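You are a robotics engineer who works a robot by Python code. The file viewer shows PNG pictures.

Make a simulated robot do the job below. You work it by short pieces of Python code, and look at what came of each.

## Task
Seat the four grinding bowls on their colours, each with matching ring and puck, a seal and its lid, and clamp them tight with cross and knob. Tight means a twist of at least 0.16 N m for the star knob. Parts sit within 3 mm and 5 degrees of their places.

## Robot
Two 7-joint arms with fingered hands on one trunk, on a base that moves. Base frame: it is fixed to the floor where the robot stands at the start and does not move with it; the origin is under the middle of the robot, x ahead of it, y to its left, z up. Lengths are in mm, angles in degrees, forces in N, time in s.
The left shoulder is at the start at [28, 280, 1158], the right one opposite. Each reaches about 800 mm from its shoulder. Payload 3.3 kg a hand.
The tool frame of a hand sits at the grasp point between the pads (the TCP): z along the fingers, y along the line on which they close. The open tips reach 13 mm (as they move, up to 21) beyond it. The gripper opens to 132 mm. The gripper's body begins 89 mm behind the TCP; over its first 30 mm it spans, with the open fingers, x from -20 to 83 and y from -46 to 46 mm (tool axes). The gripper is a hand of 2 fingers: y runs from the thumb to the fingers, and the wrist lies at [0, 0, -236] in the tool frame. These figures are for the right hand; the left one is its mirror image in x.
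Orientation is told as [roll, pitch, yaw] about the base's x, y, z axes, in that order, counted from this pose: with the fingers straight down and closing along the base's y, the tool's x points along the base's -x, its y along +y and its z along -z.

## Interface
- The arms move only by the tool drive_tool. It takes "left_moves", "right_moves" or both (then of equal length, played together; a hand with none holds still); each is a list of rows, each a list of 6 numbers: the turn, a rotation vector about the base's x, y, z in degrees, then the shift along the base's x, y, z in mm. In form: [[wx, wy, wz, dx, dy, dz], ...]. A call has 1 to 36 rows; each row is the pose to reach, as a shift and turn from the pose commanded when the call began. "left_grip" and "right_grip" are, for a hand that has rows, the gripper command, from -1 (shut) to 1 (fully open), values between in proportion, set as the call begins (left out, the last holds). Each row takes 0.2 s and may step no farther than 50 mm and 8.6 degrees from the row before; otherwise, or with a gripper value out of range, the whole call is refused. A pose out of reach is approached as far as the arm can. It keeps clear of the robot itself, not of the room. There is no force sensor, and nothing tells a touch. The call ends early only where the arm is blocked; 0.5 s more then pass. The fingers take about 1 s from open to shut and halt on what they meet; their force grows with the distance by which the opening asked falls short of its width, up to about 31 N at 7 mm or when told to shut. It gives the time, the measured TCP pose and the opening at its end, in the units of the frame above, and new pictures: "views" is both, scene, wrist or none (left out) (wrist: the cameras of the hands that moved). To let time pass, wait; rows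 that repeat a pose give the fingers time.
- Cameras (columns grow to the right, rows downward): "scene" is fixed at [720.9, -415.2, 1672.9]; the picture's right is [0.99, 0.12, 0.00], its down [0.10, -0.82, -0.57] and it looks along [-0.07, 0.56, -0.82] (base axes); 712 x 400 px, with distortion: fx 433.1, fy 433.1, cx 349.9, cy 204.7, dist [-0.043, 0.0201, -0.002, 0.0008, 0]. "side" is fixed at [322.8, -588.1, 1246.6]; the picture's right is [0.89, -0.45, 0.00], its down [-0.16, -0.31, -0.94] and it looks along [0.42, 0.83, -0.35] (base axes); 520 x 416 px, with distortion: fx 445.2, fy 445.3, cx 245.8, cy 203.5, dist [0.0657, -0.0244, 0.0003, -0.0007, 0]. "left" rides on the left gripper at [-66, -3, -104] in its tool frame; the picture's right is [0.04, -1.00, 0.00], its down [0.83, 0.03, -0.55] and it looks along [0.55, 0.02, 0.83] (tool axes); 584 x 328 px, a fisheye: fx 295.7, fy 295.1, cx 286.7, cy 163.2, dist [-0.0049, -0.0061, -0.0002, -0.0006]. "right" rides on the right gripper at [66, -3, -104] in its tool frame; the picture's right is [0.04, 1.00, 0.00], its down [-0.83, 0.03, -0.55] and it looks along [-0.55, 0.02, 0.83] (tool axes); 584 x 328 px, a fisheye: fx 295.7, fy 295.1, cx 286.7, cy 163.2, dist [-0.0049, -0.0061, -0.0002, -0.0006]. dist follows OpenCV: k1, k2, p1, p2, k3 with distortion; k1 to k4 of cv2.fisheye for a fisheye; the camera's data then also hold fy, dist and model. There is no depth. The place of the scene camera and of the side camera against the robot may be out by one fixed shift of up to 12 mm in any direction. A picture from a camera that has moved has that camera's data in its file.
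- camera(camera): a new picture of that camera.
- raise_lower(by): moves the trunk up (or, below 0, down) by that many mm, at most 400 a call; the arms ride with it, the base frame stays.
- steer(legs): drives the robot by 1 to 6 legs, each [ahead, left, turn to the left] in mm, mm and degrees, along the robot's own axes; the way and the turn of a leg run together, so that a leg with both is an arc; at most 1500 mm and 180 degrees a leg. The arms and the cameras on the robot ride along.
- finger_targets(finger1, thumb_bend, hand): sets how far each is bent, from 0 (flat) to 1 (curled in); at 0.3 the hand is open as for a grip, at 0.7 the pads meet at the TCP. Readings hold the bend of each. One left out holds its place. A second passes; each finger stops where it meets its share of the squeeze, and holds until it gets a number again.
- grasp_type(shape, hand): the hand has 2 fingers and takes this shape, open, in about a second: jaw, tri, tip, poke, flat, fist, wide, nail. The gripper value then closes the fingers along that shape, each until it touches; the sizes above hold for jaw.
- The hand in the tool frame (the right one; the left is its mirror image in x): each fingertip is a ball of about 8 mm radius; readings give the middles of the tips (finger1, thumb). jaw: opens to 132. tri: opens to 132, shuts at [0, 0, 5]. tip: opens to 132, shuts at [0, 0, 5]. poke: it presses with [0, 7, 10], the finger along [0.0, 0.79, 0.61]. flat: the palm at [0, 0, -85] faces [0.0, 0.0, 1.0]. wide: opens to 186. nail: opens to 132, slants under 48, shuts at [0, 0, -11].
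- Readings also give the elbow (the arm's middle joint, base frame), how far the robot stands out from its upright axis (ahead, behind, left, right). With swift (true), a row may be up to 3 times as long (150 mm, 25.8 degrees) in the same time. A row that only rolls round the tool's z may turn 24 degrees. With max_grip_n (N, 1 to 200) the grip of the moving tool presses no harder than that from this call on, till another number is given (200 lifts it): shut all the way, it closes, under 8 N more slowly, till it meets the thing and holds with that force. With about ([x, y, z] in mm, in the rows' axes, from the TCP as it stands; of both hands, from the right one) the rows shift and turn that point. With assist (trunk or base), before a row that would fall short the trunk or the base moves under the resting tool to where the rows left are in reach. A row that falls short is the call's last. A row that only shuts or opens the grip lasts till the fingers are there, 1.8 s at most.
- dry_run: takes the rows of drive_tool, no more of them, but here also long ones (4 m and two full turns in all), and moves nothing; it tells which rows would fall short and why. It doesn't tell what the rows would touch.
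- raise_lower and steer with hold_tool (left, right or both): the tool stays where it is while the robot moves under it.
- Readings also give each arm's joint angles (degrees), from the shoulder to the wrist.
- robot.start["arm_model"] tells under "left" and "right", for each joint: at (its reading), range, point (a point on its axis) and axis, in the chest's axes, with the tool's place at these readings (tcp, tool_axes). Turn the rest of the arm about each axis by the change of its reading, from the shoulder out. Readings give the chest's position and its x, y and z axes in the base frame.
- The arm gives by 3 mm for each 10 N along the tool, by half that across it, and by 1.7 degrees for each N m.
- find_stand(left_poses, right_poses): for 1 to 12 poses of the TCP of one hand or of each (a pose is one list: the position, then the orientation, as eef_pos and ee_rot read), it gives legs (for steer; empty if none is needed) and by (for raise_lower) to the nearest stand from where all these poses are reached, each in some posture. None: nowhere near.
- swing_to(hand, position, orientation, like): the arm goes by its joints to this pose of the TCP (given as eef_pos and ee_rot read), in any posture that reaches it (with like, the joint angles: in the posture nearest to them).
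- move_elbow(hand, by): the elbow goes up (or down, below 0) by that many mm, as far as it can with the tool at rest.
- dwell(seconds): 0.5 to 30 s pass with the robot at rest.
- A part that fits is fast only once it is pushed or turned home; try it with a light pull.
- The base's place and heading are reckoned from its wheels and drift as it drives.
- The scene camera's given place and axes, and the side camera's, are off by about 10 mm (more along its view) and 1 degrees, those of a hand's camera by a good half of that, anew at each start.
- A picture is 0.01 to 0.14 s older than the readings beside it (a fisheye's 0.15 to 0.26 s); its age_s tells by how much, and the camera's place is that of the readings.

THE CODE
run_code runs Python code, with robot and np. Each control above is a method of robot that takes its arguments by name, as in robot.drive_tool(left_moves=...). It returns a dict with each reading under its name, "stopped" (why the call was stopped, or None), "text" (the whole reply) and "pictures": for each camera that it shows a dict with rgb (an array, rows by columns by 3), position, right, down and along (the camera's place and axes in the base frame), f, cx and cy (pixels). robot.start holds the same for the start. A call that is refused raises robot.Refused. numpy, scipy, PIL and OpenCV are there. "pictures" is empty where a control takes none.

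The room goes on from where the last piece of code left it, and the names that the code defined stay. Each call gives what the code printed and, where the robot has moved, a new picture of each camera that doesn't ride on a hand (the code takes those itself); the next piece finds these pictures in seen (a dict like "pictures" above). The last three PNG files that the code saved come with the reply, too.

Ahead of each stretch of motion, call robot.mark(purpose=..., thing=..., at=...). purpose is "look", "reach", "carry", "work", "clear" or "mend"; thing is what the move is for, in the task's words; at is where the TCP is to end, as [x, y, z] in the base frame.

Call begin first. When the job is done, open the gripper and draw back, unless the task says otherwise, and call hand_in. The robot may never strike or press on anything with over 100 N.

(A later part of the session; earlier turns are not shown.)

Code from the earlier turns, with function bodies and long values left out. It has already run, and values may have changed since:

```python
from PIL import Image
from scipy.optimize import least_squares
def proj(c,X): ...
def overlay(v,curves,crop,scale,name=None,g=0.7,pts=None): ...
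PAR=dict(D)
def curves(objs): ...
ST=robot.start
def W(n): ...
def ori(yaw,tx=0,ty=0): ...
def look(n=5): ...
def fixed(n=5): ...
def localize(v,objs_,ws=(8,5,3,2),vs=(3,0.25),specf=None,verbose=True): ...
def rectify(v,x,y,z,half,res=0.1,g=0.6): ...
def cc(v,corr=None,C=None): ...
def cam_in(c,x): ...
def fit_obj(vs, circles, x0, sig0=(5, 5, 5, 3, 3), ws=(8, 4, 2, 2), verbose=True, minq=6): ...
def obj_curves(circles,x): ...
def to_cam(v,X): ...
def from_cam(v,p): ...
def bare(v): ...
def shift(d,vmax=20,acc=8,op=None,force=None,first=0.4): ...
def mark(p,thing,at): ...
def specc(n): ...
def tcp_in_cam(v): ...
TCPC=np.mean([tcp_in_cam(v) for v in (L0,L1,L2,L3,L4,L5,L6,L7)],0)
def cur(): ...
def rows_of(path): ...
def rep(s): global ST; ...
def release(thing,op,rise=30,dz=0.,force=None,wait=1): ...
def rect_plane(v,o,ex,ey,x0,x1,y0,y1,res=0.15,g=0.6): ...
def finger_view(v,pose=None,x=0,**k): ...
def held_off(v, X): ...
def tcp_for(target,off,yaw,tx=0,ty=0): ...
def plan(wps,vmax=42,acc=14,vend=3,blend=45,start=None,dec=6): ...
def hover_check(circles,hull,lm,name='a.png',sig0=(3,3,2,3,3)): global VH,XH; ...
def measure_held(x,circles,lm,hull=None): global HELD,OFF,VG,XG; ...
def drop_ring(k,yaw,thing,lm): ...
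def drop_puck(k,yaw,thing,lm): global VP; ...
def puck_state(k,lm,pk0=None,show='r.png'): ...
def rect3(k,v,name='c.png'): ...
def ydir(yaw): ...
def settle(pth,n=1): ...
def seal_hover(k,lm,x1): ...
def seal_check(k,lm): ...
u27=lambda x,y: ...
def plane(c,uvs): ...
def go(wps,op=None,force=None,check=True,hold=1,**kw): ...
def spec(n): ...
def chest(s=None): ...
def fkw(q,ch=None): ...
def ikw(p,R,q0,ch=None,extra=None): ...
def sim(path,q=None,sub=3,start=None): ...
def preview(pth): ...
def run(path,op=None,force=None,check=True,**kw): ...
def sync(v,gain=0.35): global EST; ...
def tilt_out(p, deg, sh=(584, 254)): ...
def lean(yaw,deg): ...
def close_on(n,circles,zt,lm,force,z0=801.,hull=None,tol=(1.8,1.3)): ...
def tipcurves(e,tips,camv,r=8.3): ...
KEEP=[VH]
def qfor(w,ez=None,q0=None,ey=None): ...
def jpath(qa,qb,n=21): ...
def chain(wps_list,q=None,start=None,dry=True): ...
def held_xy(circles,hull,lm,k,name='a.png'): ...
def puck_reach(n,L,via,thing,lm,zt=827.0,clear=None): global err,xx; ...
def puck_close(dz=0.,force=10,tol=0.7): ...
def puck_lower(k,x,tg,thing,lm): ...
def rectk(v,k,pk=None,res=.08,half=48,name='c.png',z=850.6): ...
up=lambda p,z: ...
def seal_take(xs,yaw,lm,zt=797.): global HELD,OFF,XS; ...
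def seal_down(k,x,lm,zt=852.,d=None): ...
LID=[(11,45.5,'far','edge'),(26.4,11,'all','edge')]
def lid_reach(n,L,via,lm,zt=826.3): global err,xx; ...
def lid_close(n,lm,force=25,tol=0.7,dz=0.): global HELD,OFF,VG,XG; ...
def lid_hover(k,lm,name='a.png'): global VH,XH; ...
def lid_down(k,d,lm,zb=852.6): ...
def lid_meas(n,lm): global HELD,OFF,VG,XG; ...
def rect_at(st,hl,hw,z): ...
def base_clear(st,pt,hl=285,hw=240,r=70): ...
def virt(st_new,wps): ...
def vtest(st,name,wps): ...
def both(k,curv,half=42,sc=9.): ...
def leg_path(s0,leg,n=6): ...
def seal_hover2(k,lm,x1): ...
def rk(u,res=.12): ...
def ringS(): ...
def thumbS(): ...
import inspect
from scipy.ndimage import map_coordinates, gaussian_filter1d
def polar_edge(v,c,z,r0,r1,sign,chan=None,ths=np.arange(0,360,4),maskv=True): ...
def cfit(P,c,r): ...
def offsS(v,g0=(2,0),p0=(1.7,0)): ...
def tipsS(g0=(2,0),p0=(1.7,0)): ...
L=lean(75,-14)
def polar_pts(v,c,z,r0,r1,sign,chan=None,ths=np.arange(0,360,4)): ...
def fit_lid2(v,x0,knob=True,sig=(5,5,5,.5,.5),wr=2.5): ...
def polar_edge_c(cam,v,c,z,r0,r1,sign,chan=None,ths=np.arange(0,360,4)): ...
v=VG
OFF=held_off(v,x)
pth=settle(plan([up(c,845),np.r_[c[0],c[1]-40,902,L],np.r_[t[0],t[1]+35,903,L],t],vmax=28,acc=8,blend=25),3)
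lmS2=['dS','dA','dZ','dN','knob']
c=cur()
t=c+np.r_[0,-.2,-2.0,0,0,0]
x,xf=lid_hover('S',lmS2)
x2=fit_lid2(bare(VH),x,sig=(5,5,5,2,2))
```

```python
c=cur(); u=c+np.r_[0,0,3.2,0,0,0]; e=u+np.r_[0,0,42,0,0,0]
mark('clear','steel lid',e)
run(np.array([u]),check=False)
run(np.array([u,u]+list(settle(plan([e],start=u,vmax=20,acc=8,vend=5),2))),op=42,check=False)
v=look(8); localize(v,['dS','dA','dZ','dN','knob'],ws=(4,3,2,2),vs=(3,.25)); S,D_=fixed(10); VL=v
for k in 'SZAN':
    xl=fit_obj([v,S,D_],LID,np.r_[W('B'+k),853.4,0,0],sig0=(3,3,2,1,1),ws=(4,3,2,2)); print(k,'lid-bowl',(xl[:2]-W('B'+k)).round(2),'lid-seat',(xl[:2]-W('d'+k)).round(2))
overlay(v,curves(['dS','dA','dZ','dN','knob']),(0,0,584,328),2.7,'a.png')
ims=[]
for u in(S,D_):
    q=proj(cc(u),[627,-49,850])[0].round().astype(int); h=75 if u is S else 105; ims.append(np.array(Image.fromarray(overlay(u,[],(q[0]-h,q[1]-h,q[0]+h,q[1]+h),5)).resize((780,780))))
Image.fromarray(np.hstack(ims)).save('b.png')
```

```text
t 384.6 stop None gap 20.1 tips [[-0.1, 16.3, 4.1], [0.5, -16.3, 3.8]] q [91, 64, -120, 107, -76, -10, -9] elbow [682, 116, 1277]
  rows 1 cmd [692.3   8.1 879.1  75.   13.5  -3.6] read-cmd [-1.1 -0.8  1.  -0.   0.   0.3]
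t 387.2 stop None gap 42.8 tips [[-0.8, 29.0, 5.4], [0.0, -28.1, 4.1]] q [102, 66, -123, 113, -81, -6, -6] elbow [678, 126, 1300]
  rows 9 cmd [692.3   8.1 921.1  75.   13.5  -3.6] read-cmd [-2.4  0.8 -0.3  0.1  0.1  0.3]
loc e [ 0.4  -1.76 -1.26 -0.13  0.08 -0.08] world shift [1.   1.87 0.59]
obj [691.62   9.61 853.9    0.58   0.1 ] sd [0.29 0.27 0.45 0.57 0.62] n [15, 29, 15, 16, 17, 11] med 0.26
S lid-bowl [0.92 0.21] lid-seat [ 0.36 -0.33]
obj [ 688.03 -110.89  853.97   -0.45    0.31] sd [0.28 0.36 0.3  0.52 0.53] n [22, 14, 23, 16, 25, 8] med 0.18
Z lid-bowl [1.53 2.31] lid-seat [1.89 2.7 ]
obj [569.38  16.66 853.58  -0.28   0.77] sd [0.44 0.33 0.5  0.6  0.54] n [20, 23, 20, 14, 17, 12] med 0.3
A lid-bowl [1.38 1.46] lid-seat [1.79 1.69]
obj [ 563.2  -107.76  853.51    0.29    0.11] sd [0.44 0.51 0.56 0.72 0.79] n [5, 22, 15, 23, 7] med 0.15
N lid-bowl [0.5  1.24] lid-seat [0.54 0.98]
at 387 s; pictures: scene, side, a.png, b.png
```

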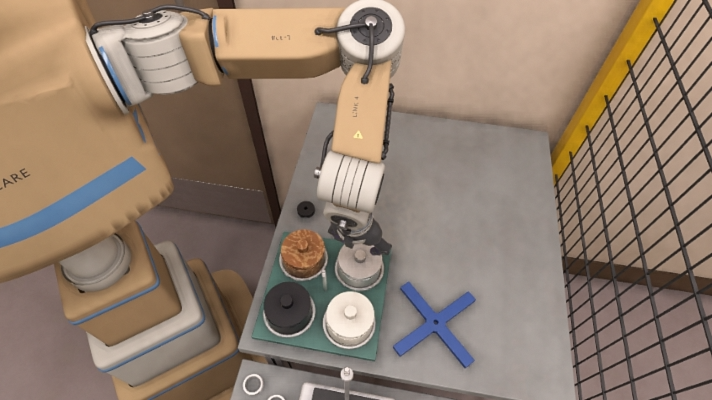

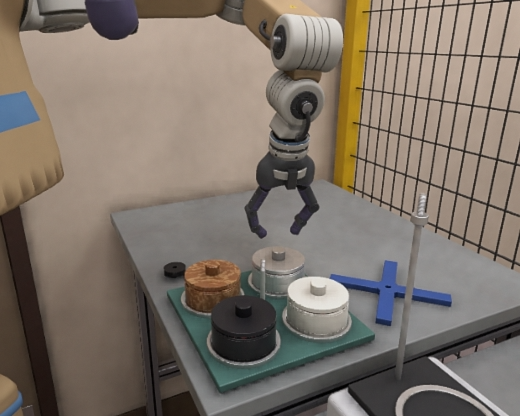

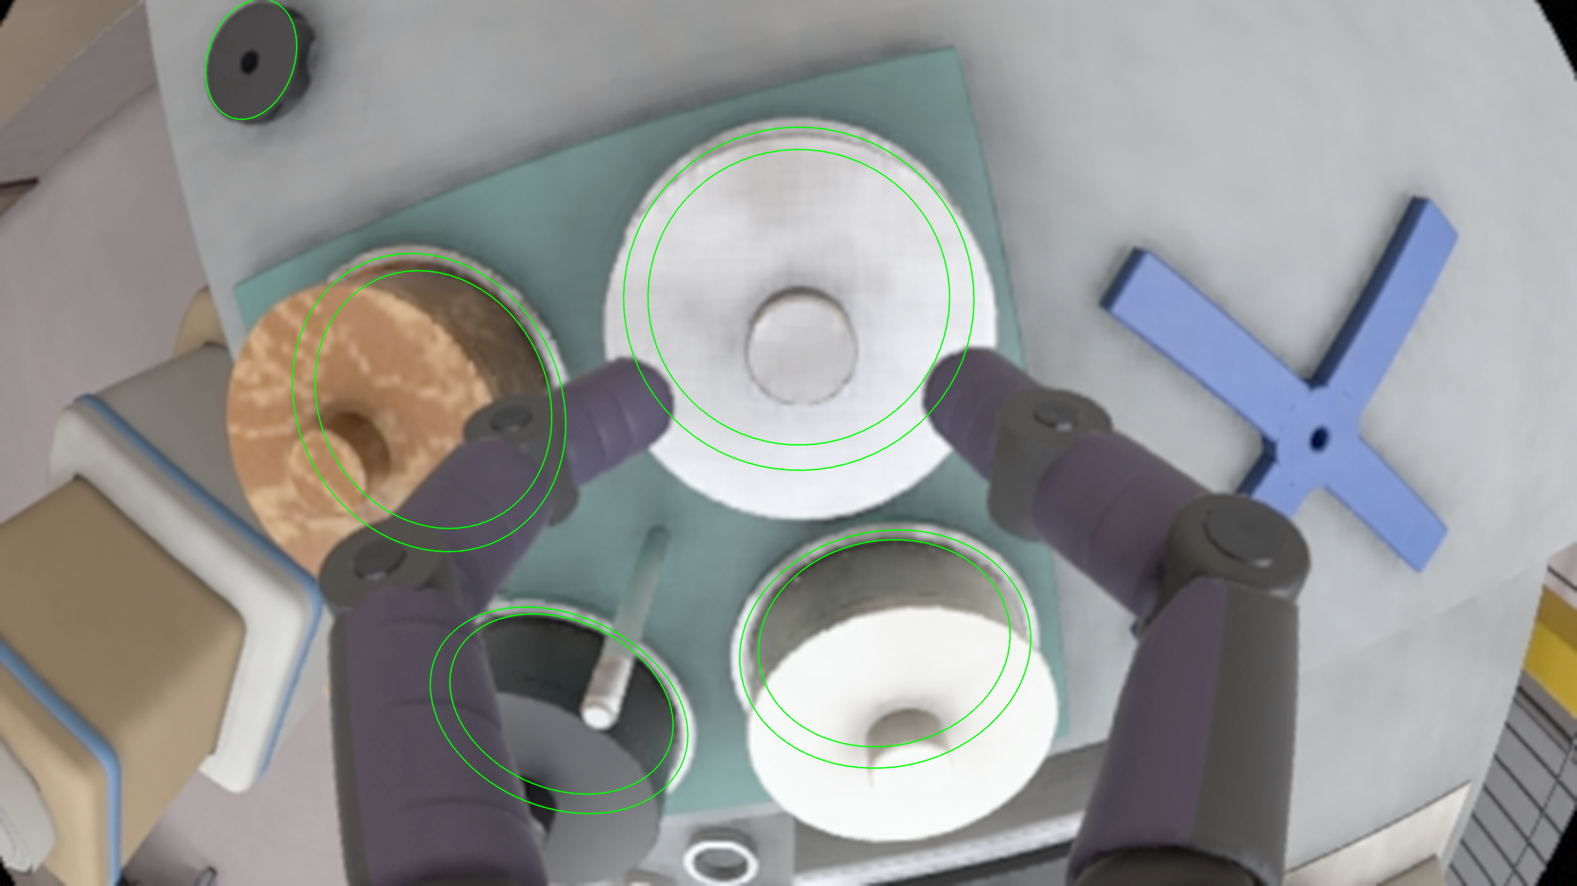

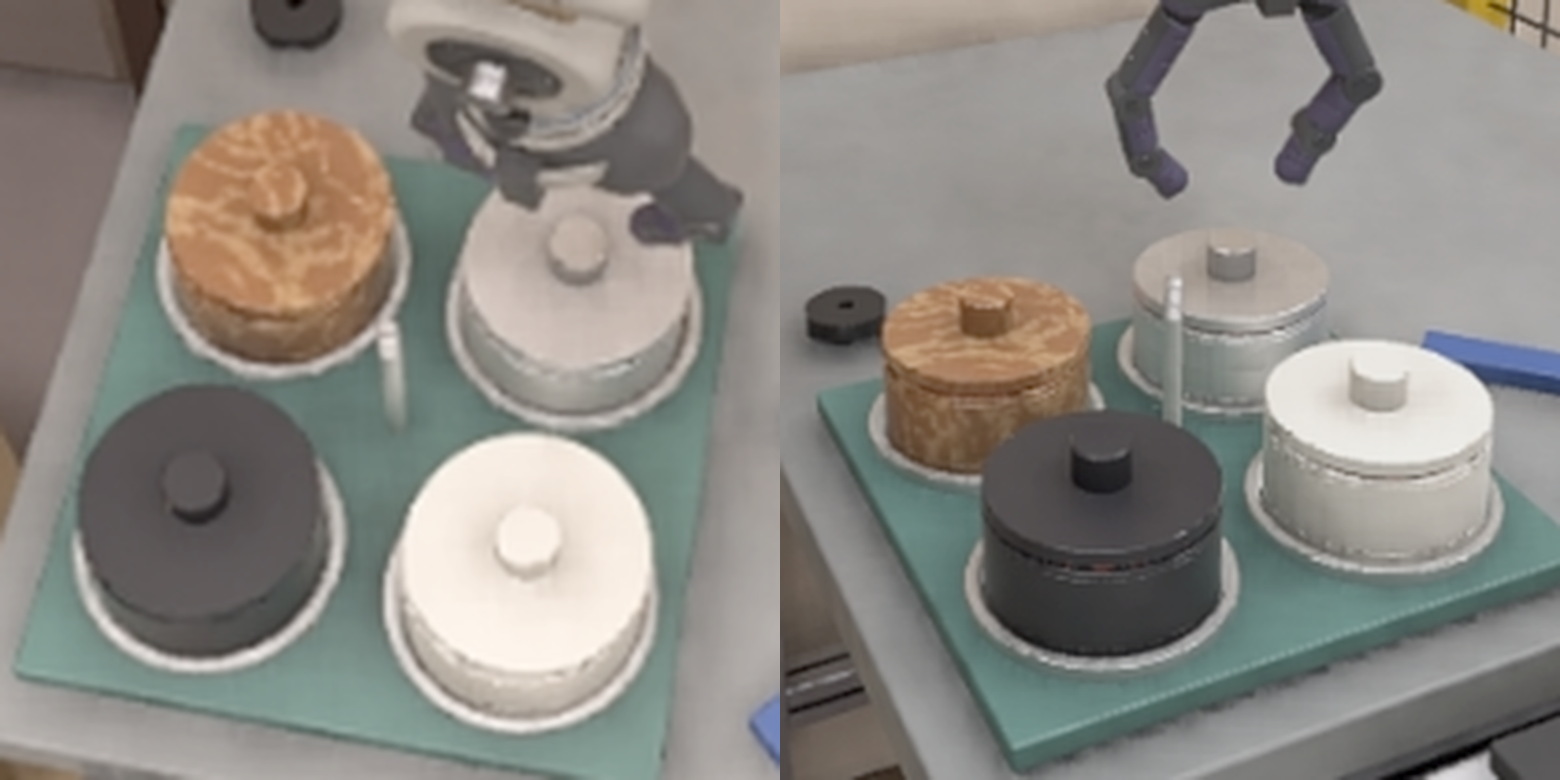

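```python
PAR['LSx'],PAR['LSy']=691.2,9.8
L=lean(30,-14); R=ori(*L); LZ=np.array([687.9,-111.1])
t=np.r_[LZ-4.8*R[:2,2]+[.8,-.3],879.0,L]
mark('mend','zirconia lid',t)
pth=settle(plan([np.r_[t[0]+2,t[1]+25,918,L],up(t,900),t],vmax=28,acc=8,blend=14),3); o=preview(pth); run(pth,op=38,force=22)
lmZ2=['dS','dA','dZ','dN']
v=look(8); localize(v,lmZ2,ws=(6,4,2,2),vs=(3,.25)); x=fit_obj(v,LID,np.r_[LZ,853.6,0,0],sig0=(3,3,1,.5,.5),ws=(4,3,2,2)); x2=fit_lid2(v,x,sig=(3,3,2,.5,.5))
ball=from_cam(v,TCPC)+R@np.mean(ST['left_fingertips'],0); print('lid-bowl',(x2[:2]-W('BZ')).round(2),'ball-lid',(ball-x2[:3]).round(2))
overlay(v,curves(lmZ2)+obj_curves(LID,x2),(0,0,584,328),2.7,'a.png',g=1.3)
```

```text
elbow y max 125.0 end q [93, 44, -123, 104, -70, -14, -39] elbow [ 675.   20. 1282.] err 0.0 | ok
t 390.1 stop None gap 37.2 tips [[0.2, 27.6, 5.4], [0.2, -27.5, 4.5]] q [93, 45, -122, 104, -71, -14, -39] elbow [674, 22, 1282]
  rows 14 cmd [ 687.7 -112.   879.    30.     7.   -12.1] read-cmd [-1.3 -1.1  1.6  0.  -0.2  0.3]
loc e [-1.03 -1.52 -0.68 -0.03  0.03  0.02] world shift [0.97 1.69 0.13]
obj [ 687.98 -111.    853.78    0.08   -0.03] sd [0.4  0.28 0.8  0.43 0.39] n [13, 32] med 0.23
lid2 [ 688.47 -110.83  854.13   -0.04    0.52] n 63 sd [0.05 0.05 0.16 0.37 0.37]
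lid-bowl [1.97 2.37] ball-lid [-0.94 -0.79 20.87]
at 390 s; pictures: scene, side, a.png
```

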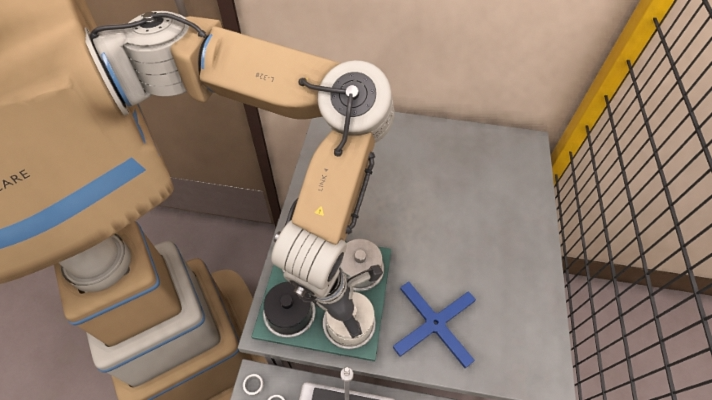

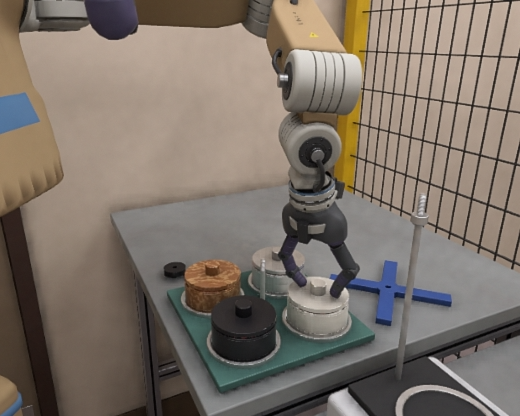

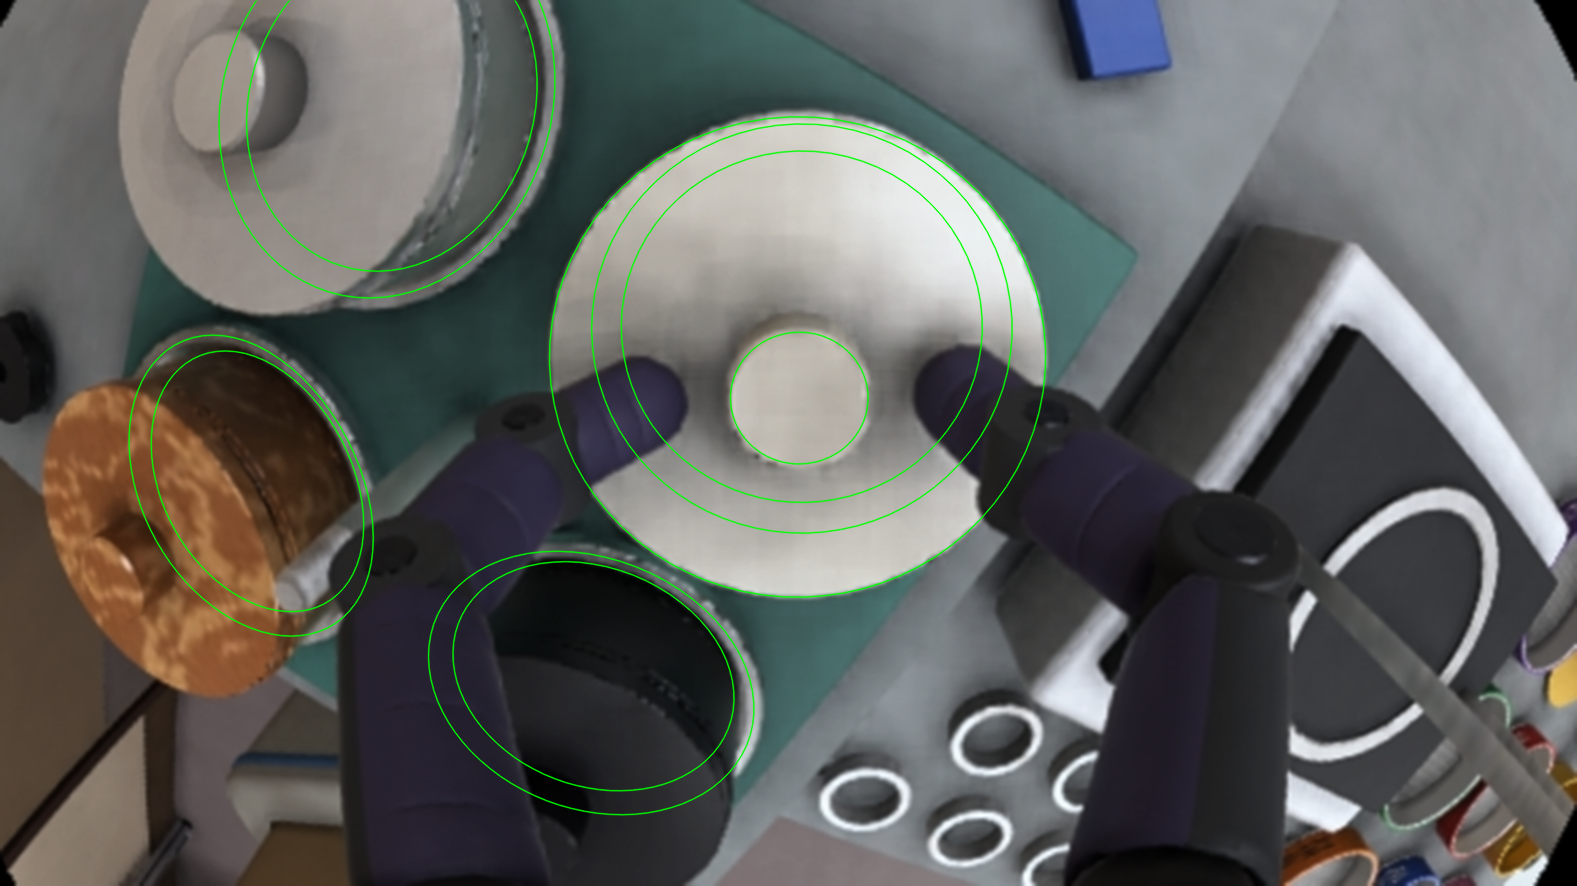

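```python
c=cur(); c[:2]+=[.5,.3]
run(np.array([c]*2),op=0,force=22,check=False)
if ST['left_finger_gap']>22: rep(robot.dwell(seconds=.6))
d=np.r_[-1.7,-2.2,0,0,0,0]; z=np.r_[0,0,1,0,0,0]
run(np.array([c+1.5*z,c+2.5*z+.3*d,c+2.5*z+d,c+1.0*z+d,c+d-.5*z,c+d-.5*z,c+d-.5*z]),check=False)
v=look(8); localize(v,lmZ2,ws=(4,3,2,2),vs=(3,.25)); x=fit_obj(v,LID,np.r_[W('BZ'),853.6,0,0],sig0=(3,3,1,.5,.5),ws=(4,3,2,2)); x2=fit_lid2(v,x,sig=(3,3,2,.5,.5))
S,D_=fixed(8); xf=fit_obj([S,D_],LID,x,sig0=(3,3,1,1,1),ws=(3,2,2))
print('lid-bowl',(x[:2]-W('BZ')).round(2),(x2[:2]-W('BZ')).round(2),'fixed',(xf[:2]-W('BZ')).round(2))
overlay(v,curves(lmZ2)+obj_curves(LID,x2),(0,0,584,328),2.7,'a.png',g=1.3)
```

```text
t 391.0 stop None gap 18.9 tips [[-0.9, 19.2, 6.1], [0.0, -17.7, 4.8]] q [93, 45, -122, 104, -71, -14, -39] elbow [674, 22, 1282]
  rows 2 cmd [ 688.2 -111.7  879.    30.     7.   -12.1] read-cmd [-1.3 -1.6  1.9  0.1 -0.3  0.2]
t 392.6 stop None gap 20.4 tips [[-0.2, 17.7, 5.3], [0.2, -16.6, 4.2]] q [93, 44, -122, 104, -71, -14, -38] elbow [674, 19, 1282]
  rows 7 cmd [ 686.5 -113.9  878.5   30.     7.   -12.1] read-cmd [-1.3 -1.2  2.3  0.1  0.   0.3]
loc e [-0.58 -1.95 -1.38 -0.04  0.04  0.03] world shift [1.76 1.59 0.64]
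obj [ 685.81 -112.47  853.74    0.01   -0.07] sd [0.46 0.33 0.79 0.44 0.42] n [11, 15] med 0.29
lid2 [ 686.13 -112.48  854.39    0.09   -0.6 ] n 56 sd [0.05 0.05 0.15 0.39 0.33]
obj [ 686.31 -112.2   853.61    0.01   -0.12] sd [0.6  0.7  0.64 0.78 0.8 ] n [18, 4, 17, 12] med 0.11
lid-bowl [-0.69  0.73] [-0.37  0.72] fixed [-0.19  1.  ]
at 393 s; pictures: scene, side, a.png
```

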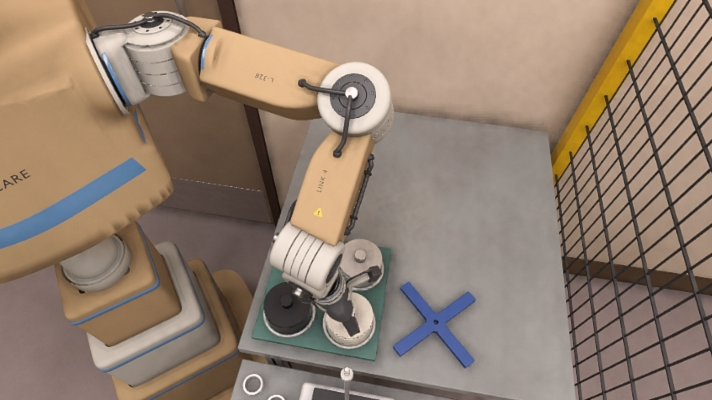

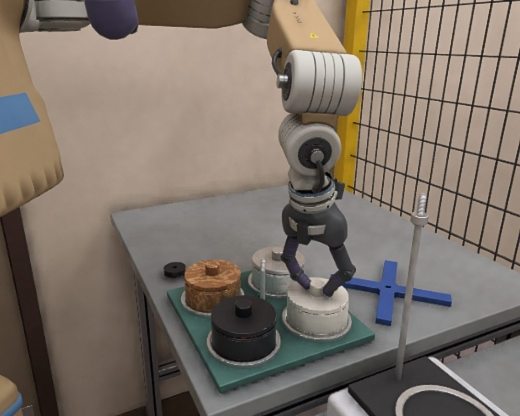

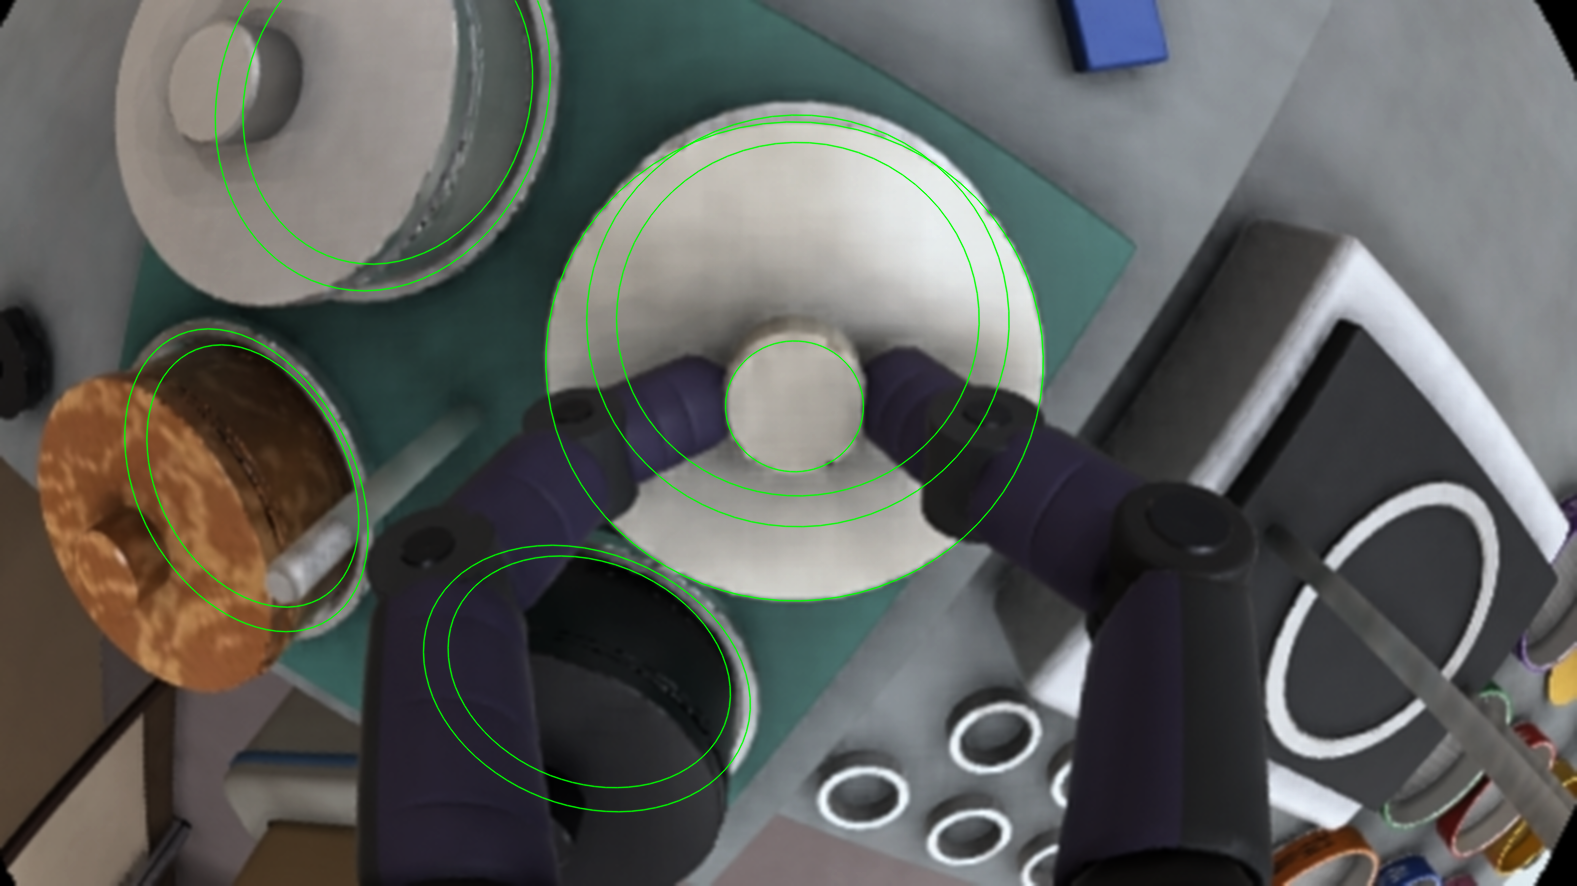

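```python
PAR['LZx'],PAR['LZy']=686.1,-112.5
VZ2=v
print(len(KEEP))
for i,u in enumerate(KEEP):
    c=cc(u); q=proj(c,[857,-87,812])[0]; p=proj(c,[627,-49,907])[0]; k=proj(c,[545.7,148.8,812])[0]
    print(i,c['position'].round(0),'cross',q.round(0),'post',p.round(0),'knob',k.round(0))
Image.fromarray(np.hstack([rectify(VL,857,-87,812,115,res=.3),rectify(S,857,-87,812,115,res=.3)])).save('a.png')
```

```text
20
0 [ 724.   70. 1002.] cross [518. 106.] post [250. 286.] knob [51. 55.]
1 [724.  71. 975.] cross [535. 121.] post [246. 326.] knob [29. 66.]
2 [ 550.   36. 1013.] cross [412. 360.] post [290. 325.] knob [394. -29.]
3 [548.  37. 989.] cross [416. 375.] post [290. 364.] knob [408. -38.]
4 [ 665.  -85. 1013.] cross [467. 214.] post [267. -64.] knob [ 338. -190.]
5 [664. -85. 988.] cross [480. 229.] post [259. -94.] knob [ 340. -204.]
6 [ 682.  -64. 1016.] cross [484. 114.] post [160. -54.] knob [ 199. -221.]
7 [ 609. -115.  975.] cross [453. 240.] post [531. -35.] knob [ 537. -166.]
8 [ 609. -113.  984.] cross [449. 234.] post [510. -35.] knob [ 531. -165.]
9 [507.  63. 978.] cross [510. 263.] post [422. 310.] knob [ 411. -107.]
10 [505.  65. 980.] cross [509. 262.] post [421. 308.] knob [ 411. -103.]
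11 [ 521.  -55. 1000.] cross [515. 220.] post [501. 143.] knob [ 472. -169.]
12 [659. -24. 978.] cross [499. 107.] post [139.  -5.] knob [ 180. -269.]
13 [526.  69. 999.] cross [424. 288.] post [310. 294.] knob [392. -82.]
14 [ 703.   45. 1009.] cross [510. 164.] post [216. 305.] knob [67. 30.]
15 [704.  47. 986.] cross [523. 176.] post [205. 343.] knob [47. 34.]
16 [ 704.   96. 1023.] cross [492. 186.] post [244. 305.] knob [88. 45.]
17 [726.  78. 975.] cross [570.   4.] post [400. 317.] knob [100. 175.]
18 [ 725.  110. 1008.] cross [558.  40.] post [403. 288.] knob [138. 159.]
19 [714.  75. 981.] cross [532. 177.] post [218. 303.] knob [64. -4.]
at 393 s; pictures: a.png
```

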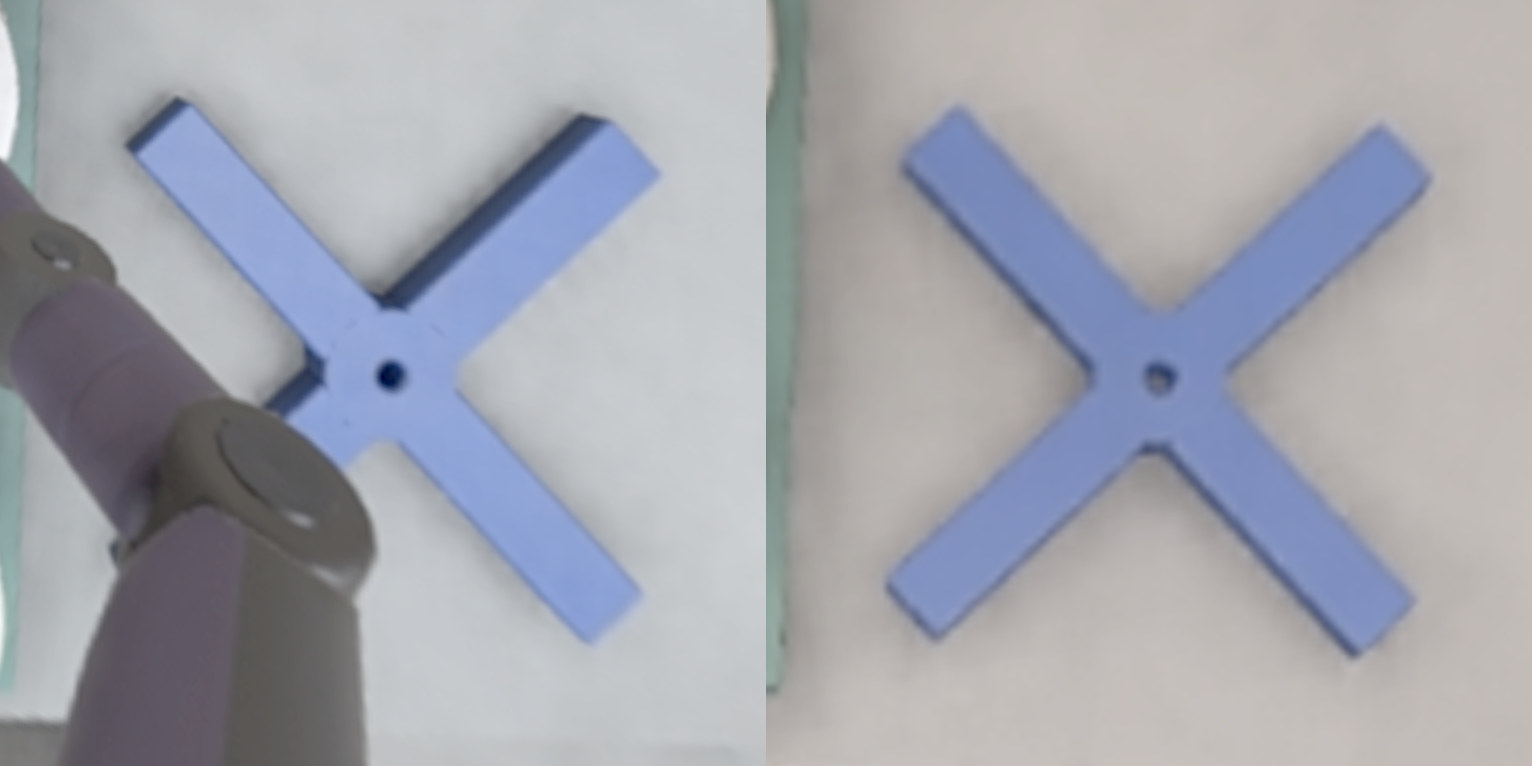

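```python
def cross_poly(a,w,rh):
    P=[]; s=np.sqrt(rh*rh-w*w)
    for k in range(4):
        Rk=np.array([[np.cos(k*np.pi/2),-np.sin(k*np.pi/2)],[np.sin(k*np.pi/2),np.cos(k*np.pi/2)]])
        P+= [Rk@np.array(p) for p in [(s,-w),(a,-w),(a,w),(s,w),(rh*np.cos(np.pi/4),rh*np.sin(np.pi/4))]]
    return np.array(P)
def Rz(a): a=np.radians(a); return np.array([[np.cos(a),-np.sin(a),0],[np.sin(a),np.cos(a),0],[0,0,1]])
from scipy.spatial.transform import Rotation as Rot
def cross_world(x,P3):   # x=(x,y,zbase,az,tx,ty)
    return (Rot.from_rotvec(np.radians([x[4],x[5],0])).as_matrix()@Rz(x[3])@np.array(P3).T).T+x[:3]
def cross_samples(x,g,cam):
    # silhouette samples in local coordinates, as (edge k, frac, top?)
    a,w,rh,h=g; P=cross_poly(a,w,rh); out=[]
    Rm=Rot.from_rotvec(np.radians([x[4],x[5],0])).as_matrix()@Rz(x[3]); cl=Rm.T@(cam['position']-x[:3])
    for k in range(4):
        for j,fr in ((0,np.linspace(.2,.95,12)),(1,np.linspace(.2,.8,4)),(2,np.linspace(.05,.8,12))):
            p,q=P[5*k+j],P[5*k+j+1]; n=np.array([(q-p)[1],-(q-p)[0]]); n/=np.linalg.norm(n)
            for f in fr:
                m=p+f*(q-p); out.append((5*k+j,f,(cl[:2]-m)@n<0))
    return out
def cross_pts(x,g,sm,off=0):
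    a,w,rh,h=g; P=cross_poly(a,w,rh); i=np.array([s[0] for s in sm]); f=np.array([s[1] for s in sm])[:,None]; top=np.array([s[2] for s in sm])
    p,q=P[i],P[i+1]; d=(q-p)/np.linalg.norm(q-p,axis=1)[:,None]
    return cross_world(x,np.c_[p+f*(q-p)+off*d,top*h]), cross_world(x,np.c_[p+f*(q-p)+3*np.c_[d[:,1],-d[:,0]],top*h])
def blue(v): 
    im=v['rgb'].astype(float); return im
def fit_cross(vs,x0,g0,sx=(5,5,.01,3,.01,.01),sg=(3,2,.01,4),ws=(5,3,2,2),bias=True):
    x=np.array(x0,float); g=np.array(g0,float); nb=len(vs); b=np.zeros(nb)
    for w in ws:
        ob=[]
        for vi,v in enumerate(vs):
            cam=cc(v); sm=cross_samples(x,g,cam); X,Xo=cross_pts(x,g,sm); X2,_=cross_pts(x,g,sm,1.)
            uv=proj(cam,X); tg=proj(cam,X2)-uv; nn=np.c_[tg[:,1],-tg[:,0]]; nn/=np.linalg.norm(nn,axis=1)[:,None]; nn*=np.sign(((proj(cam,Xo)-uv)*nn).sum(1))[:,None]
            im=v['rgb'].astype(float); red=im[...,0]; m=v.get('mask'); s=np.arange(-w-2,w+2.01,.1); keep=[]; UV=[]; NN=[]
            for j in range(len(sm)):
                p=uv[j]+s[:,None]*nn[j]
                if p[:,0].min()<2 or p[:,1].min()<2 or p[:,0].max()>red.shape[1]-3 or p[:,1].max()>red.shape[0]-3: continue
                if m is not None and m[p[:,1].round().astype(int),p[:,0].round().astype(int)].any(): continue
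                pr=np.stack([map_coordinates(im[...,c_],[p[:,1],p[:,0]],order=1) for c_ in range(3)],1)
                bl=(pr[:,2]-pr[:,0])/(pr.sum(1)+30)
                if bl[:15].mean()<.06 or bl[-10:].mean()>.06: continue
                q=pr[:,2]-pr[:,0]; dp=-gaussian_filter1d(q,5,order=1) if sm[j][2] else np.abs(gaussian_filter1d(pr[:,0],5,order=1))*(gaussian_filter1d(pr[:,0],5,order=1)>0)
                i=20+np.argmax(dp[20:-20]); keep.append(sm[j]); UV.append(p[i]); NN.append(nn[j])
            if keep: ob.append((vi,cam,keep,np.array(UV),np.array(NN)))
        def f(y,raw=False):
            e=np.concatenate([((proj(c,cross_pts(y[:6],y[6:10],k)[0])-U_)*N_).sum(1) for vi,c,k,U_,N_ in ob])
            if raw: return e
            e=e/max(.35,w/5); return np.r_[.35*np.sign(e)*np.sqrt(np.log1p(e*e)),(y[:6]-x0)/np.array(sx),(y[6:10]-g0)/np.array(sg)]
        o=least_squares(f,np.r_[x,g]); x,g=o.x[:6],o.x[6:10]
    print('cross',x.round(2),g.round(2),'sd',np.sqrt(np.diag(np.linalg.inv(o.jac.T@o.jac))).round(2),'n',[len(a[2]) for a in ob],'med',np.median(np.abs(f(o.x,True))).round(2))
    return x,g
def cross_curves(x,g,rhole=4.8):
    P=cross_poly(*g[:3]); P=np.vstack([P,P[:1]]); Q=np.vstack([np.linspace(P[i],P[i+1],8) for i in range(len(P)-1)]); th=np.linspace(0,2*np.pi,40)
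    return [cross_world(x,np.c_[Q,np.full(len(Q),g[3])]),cross_world(x,np.c_[Q,np.zeros(len(Q))]),cross_world(x,np.c_[rhole*np.cos(th),rhole*np.sin(th),np.full(40,g[3])])]
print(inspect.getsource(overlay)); print(type(obj_curves(LID,x)[0]), np.shape(obj_curves(LID,x)[0]))
XC,GC=fit_cross([VL,S,D_,KEEP[16],KEEP[14],KEEP[4]],[859.5,-85.2,801,42.5,0,0],[101,11.25,20,10])
for u in [VL,S,D_,KEEP[16]]: fit_cross([u],XC,GC)
```

```text
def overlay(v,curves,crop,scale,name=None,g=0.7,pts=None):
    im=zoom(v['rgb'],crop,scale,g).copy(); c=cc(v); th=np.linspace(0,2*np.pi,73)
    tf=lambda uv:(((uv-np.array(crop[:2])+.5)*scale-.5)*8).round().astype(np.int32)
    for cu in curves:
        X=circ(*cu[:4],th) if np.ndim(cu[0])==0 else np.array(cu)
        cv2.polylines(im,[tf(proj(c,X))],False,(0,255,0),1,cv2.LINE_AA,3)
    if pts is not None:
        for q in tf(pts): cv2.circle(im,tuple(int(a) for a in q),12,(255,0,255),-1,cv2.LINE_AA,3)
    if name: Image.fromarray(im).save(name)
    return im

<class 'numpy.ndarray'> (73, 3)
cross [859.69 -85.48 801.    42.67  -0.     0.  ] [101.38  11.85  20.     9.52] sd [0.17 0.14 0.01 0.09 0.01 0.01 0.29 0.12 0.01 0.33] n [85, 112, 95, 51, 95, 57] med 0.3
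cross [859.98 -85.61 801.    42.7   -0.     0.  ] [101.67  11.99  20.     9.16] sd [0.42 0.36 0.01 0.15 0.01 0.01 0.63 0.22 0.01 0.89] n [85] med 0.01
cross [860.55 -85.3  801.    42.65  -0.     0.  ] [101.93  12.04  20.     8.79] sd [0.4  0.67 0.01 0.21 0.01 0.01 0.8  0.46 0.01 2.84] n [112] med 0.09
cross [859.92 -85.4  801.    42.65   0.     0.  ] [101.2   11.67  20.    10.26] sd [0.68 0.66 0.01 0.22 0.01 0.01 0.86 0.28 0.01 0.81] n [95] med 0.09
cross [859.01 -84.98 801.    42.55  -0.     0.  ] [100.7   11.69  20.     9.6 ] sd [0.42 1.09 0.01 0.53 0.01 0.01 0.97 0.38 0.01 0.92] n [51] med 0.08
at 393 s; pictures: none, as the robot has not moved
```

```python
def post_curves(p,zt=907,r=4): return [(p[0],p[1],zt,r),(p[0],p[1],815.3,r)]
PV=[VL,VZ2,KEEP[0],KEEP[2],KEEP[9],KEEP[11],KEEP[13],KEEP[14],KEEP[16],KEEP[18]]
ims=[]
for u in PV:
    q=proj(cc(u),[626.9,-49.4,900])[0].round().astype(int); q[1]=min(q[1],328-32); q[0]=max(q[0],32)
    ims.append(overlay(u,post_curves([626.9,-49.4]),(q[0]-32,q[1]-32,q[0]+32,q[1]+32),5))
Image.fromarray(np.vstack([np.hstack(ims[:5]),np.hstack(ims[5:])])).save('a.png')
ims=[]
for u in [VL,KEEP[0],KEEP[17],KEEP[18],KEEP[16],VZ2,S,D_]:
    q=proj(cc(u),[545.7,148.8,810])[0].round().astype(int); h=32 if u['grp']=='left' else 16; q=np.maximum(q,h)
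    ims.append(overlay(u,[],(q[0]-h,q[1]-h,q[0]+h,q[1]+h),192/h,g=.45))
Image.fromarray(np.vstack([np.hstack(ims[:4]),np.hstack(ims[4:])])).save('b.png')
```

```text
at 393 s; pictures: a.png, b.png
```

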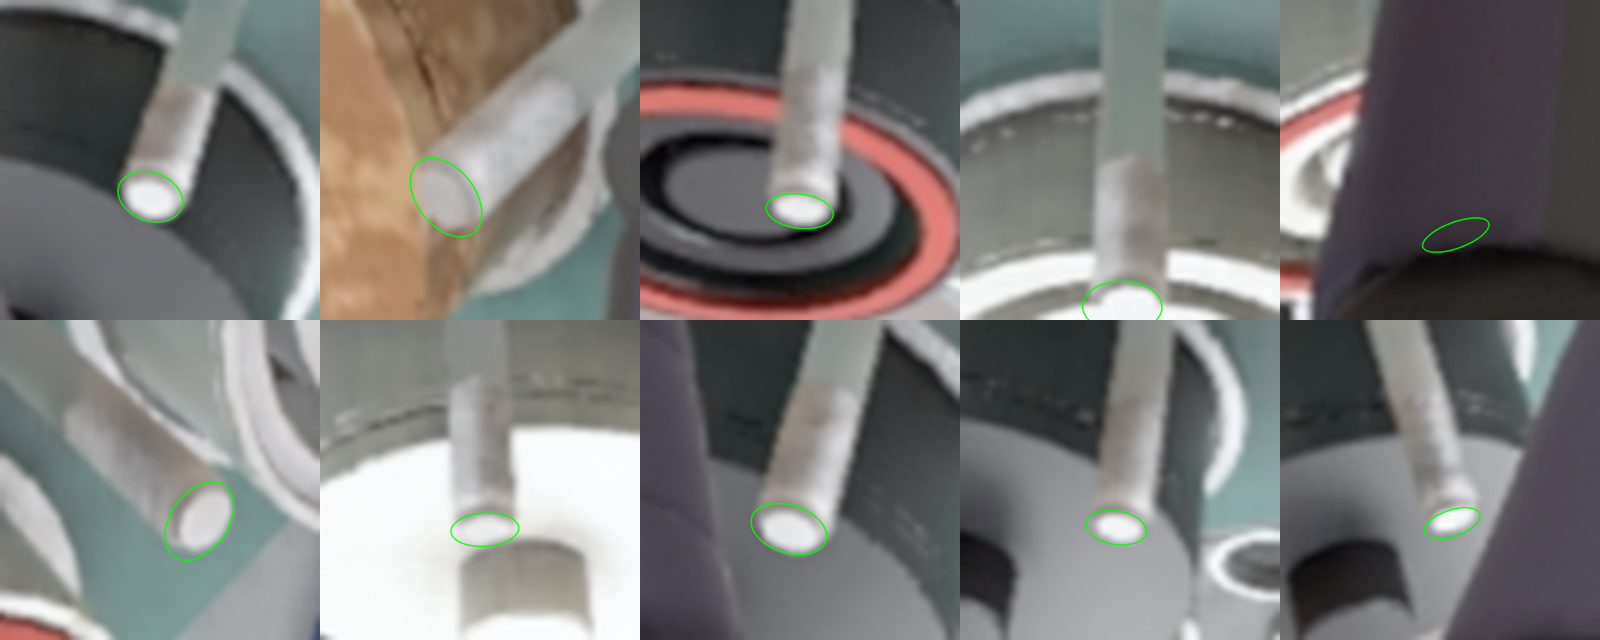

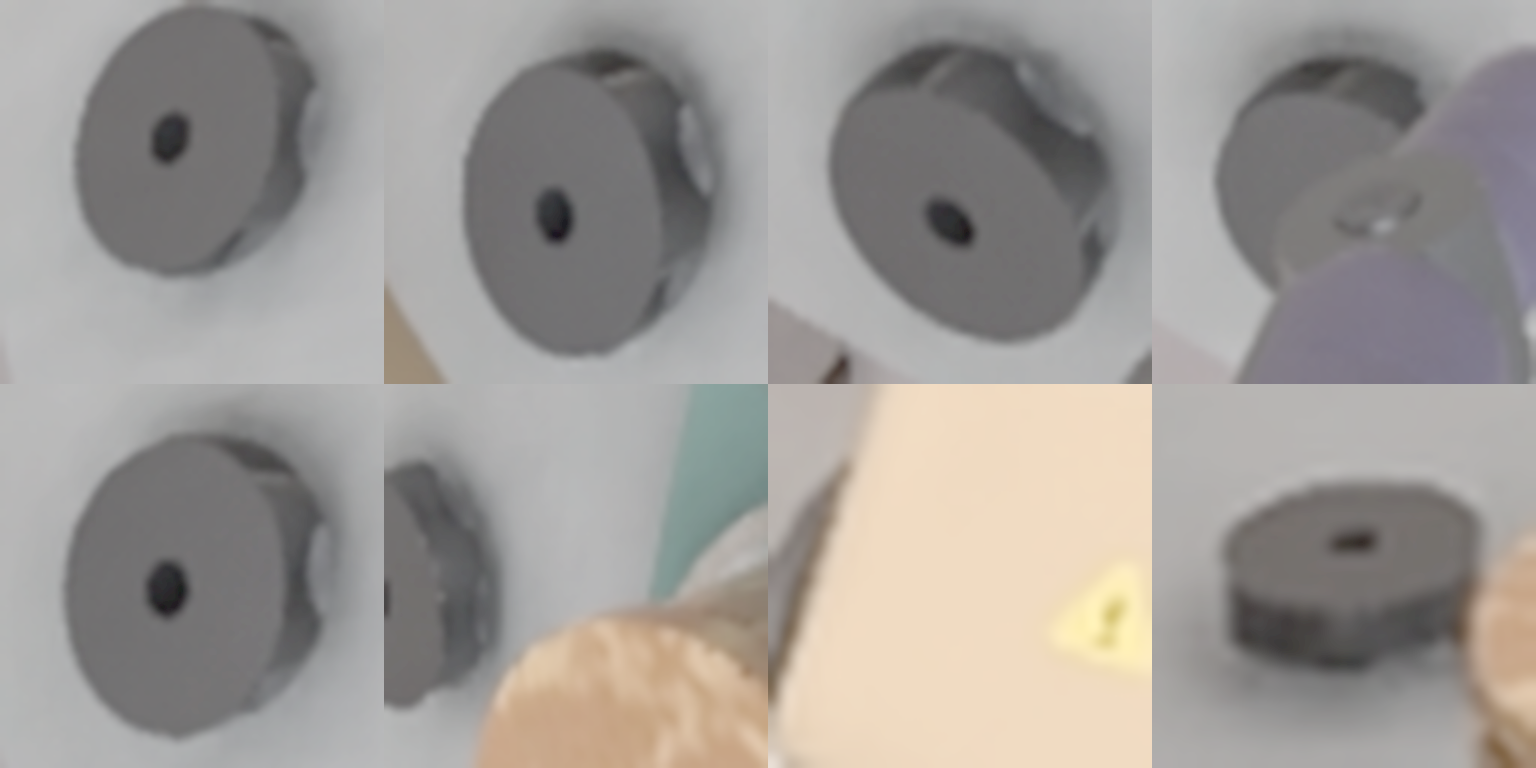

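```python
POST=np.array([626.9,-49.4,907.])
LC=lean(-2.35,-10); R=ori(*LC); c=cur()
t=np.r_[XC[:2]-4.8*R[:2,2]+[.5,0],820,LC]
wp=[up(c,906),np.r_[775,-100,900,lean(10,-12)],up(t,858),t]
pth=settle(plan(wp,start=c,vmax=30,acc=8,blend=20),3); o=preview(pth)
mark('clear','zirconia lid',up(c,906))
run(np.array([c,c]+list(settle(plan([up(c,900)],start=c,vmax=15,acc=6,vend=5),0) if False else plan([up(c,900)],start=c,vmax=15,acc=6,vend=8))),op=38,check=False)
print(ST['left_finger_gap'])
mark('reach','cross',t)
pth=settle(plan([np.r_[c[0]+25,c[1]+3,912,c[3:]]]+wp[1:],vmax=30,acc=8,blend=20),3); run(pth,op=58)
v=look(8); VC=v
xc,gc=fit_cross([v],XC,GC,sx=(5,5,4,3,.3,.3),sg=(.05,.2,.01,.3),ws=(8,5,3,2))
ball=from_cam(v,TCPC)+np.array(ST['left_fingertips'])@R.T; print('balls-cross',(ball-xc[:3]).round(1),'mid',(ball.mean(0)-xc[:3]).round(2))
overlay(v,cross_curves(xc,gc)+curves(['dS','dZ']),(0,0,584,328),2.7,'a.png')
```

```text
elbow y max 70.0 end q [83, 46, -130, 54, -44, 11, -111] elbow [ 673.   32. 1239.] err 0.0 | ok
t 394.9 stop None gap 37.2 tips [[0.3, 27.5, 5.3], [-0.1, -28.0, 4.9]] q [96, 46, -121, 106, -74, -12, -37] elbow [674, 23, 1290]
  rows 6 cmd [ 686.5 -113.9  900.    30.     7.   -12.1] read-cmd [-1.3 -1.   0.2  0.2 -0.   0.2]
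37.2
t 398.0 stop None gap 56.5 tips [[0.3, 37.6, 5.3], [0.3, -36.8, 5.5]] q [80, 47, -122, 53, -48, 8, -115] elbow [675, 38, 1233]
  rows 15 cmd [859.4 -85.4 820.   -2.4  -0.4 -10. ] read-cmd [-2.8 -0.5  0.1  0.2 -0.   0.3]
cross [859.96 -85.88 801.02  42.75  -0.01  -0.02] [101.38  11.81  20.     9.52] sd [0.25 0.15 0.75 0.11 0.29 0.24 0.05 0.1  0.01 0.3 ] n [58] med 0.1
balls-cross [[ -0.6  37.2  13.6]
 [ -3.6 -37.2  13.4]] mid [-2.08  0.01 13.46]
at 398 s; pictures: scene, side, a.png
```

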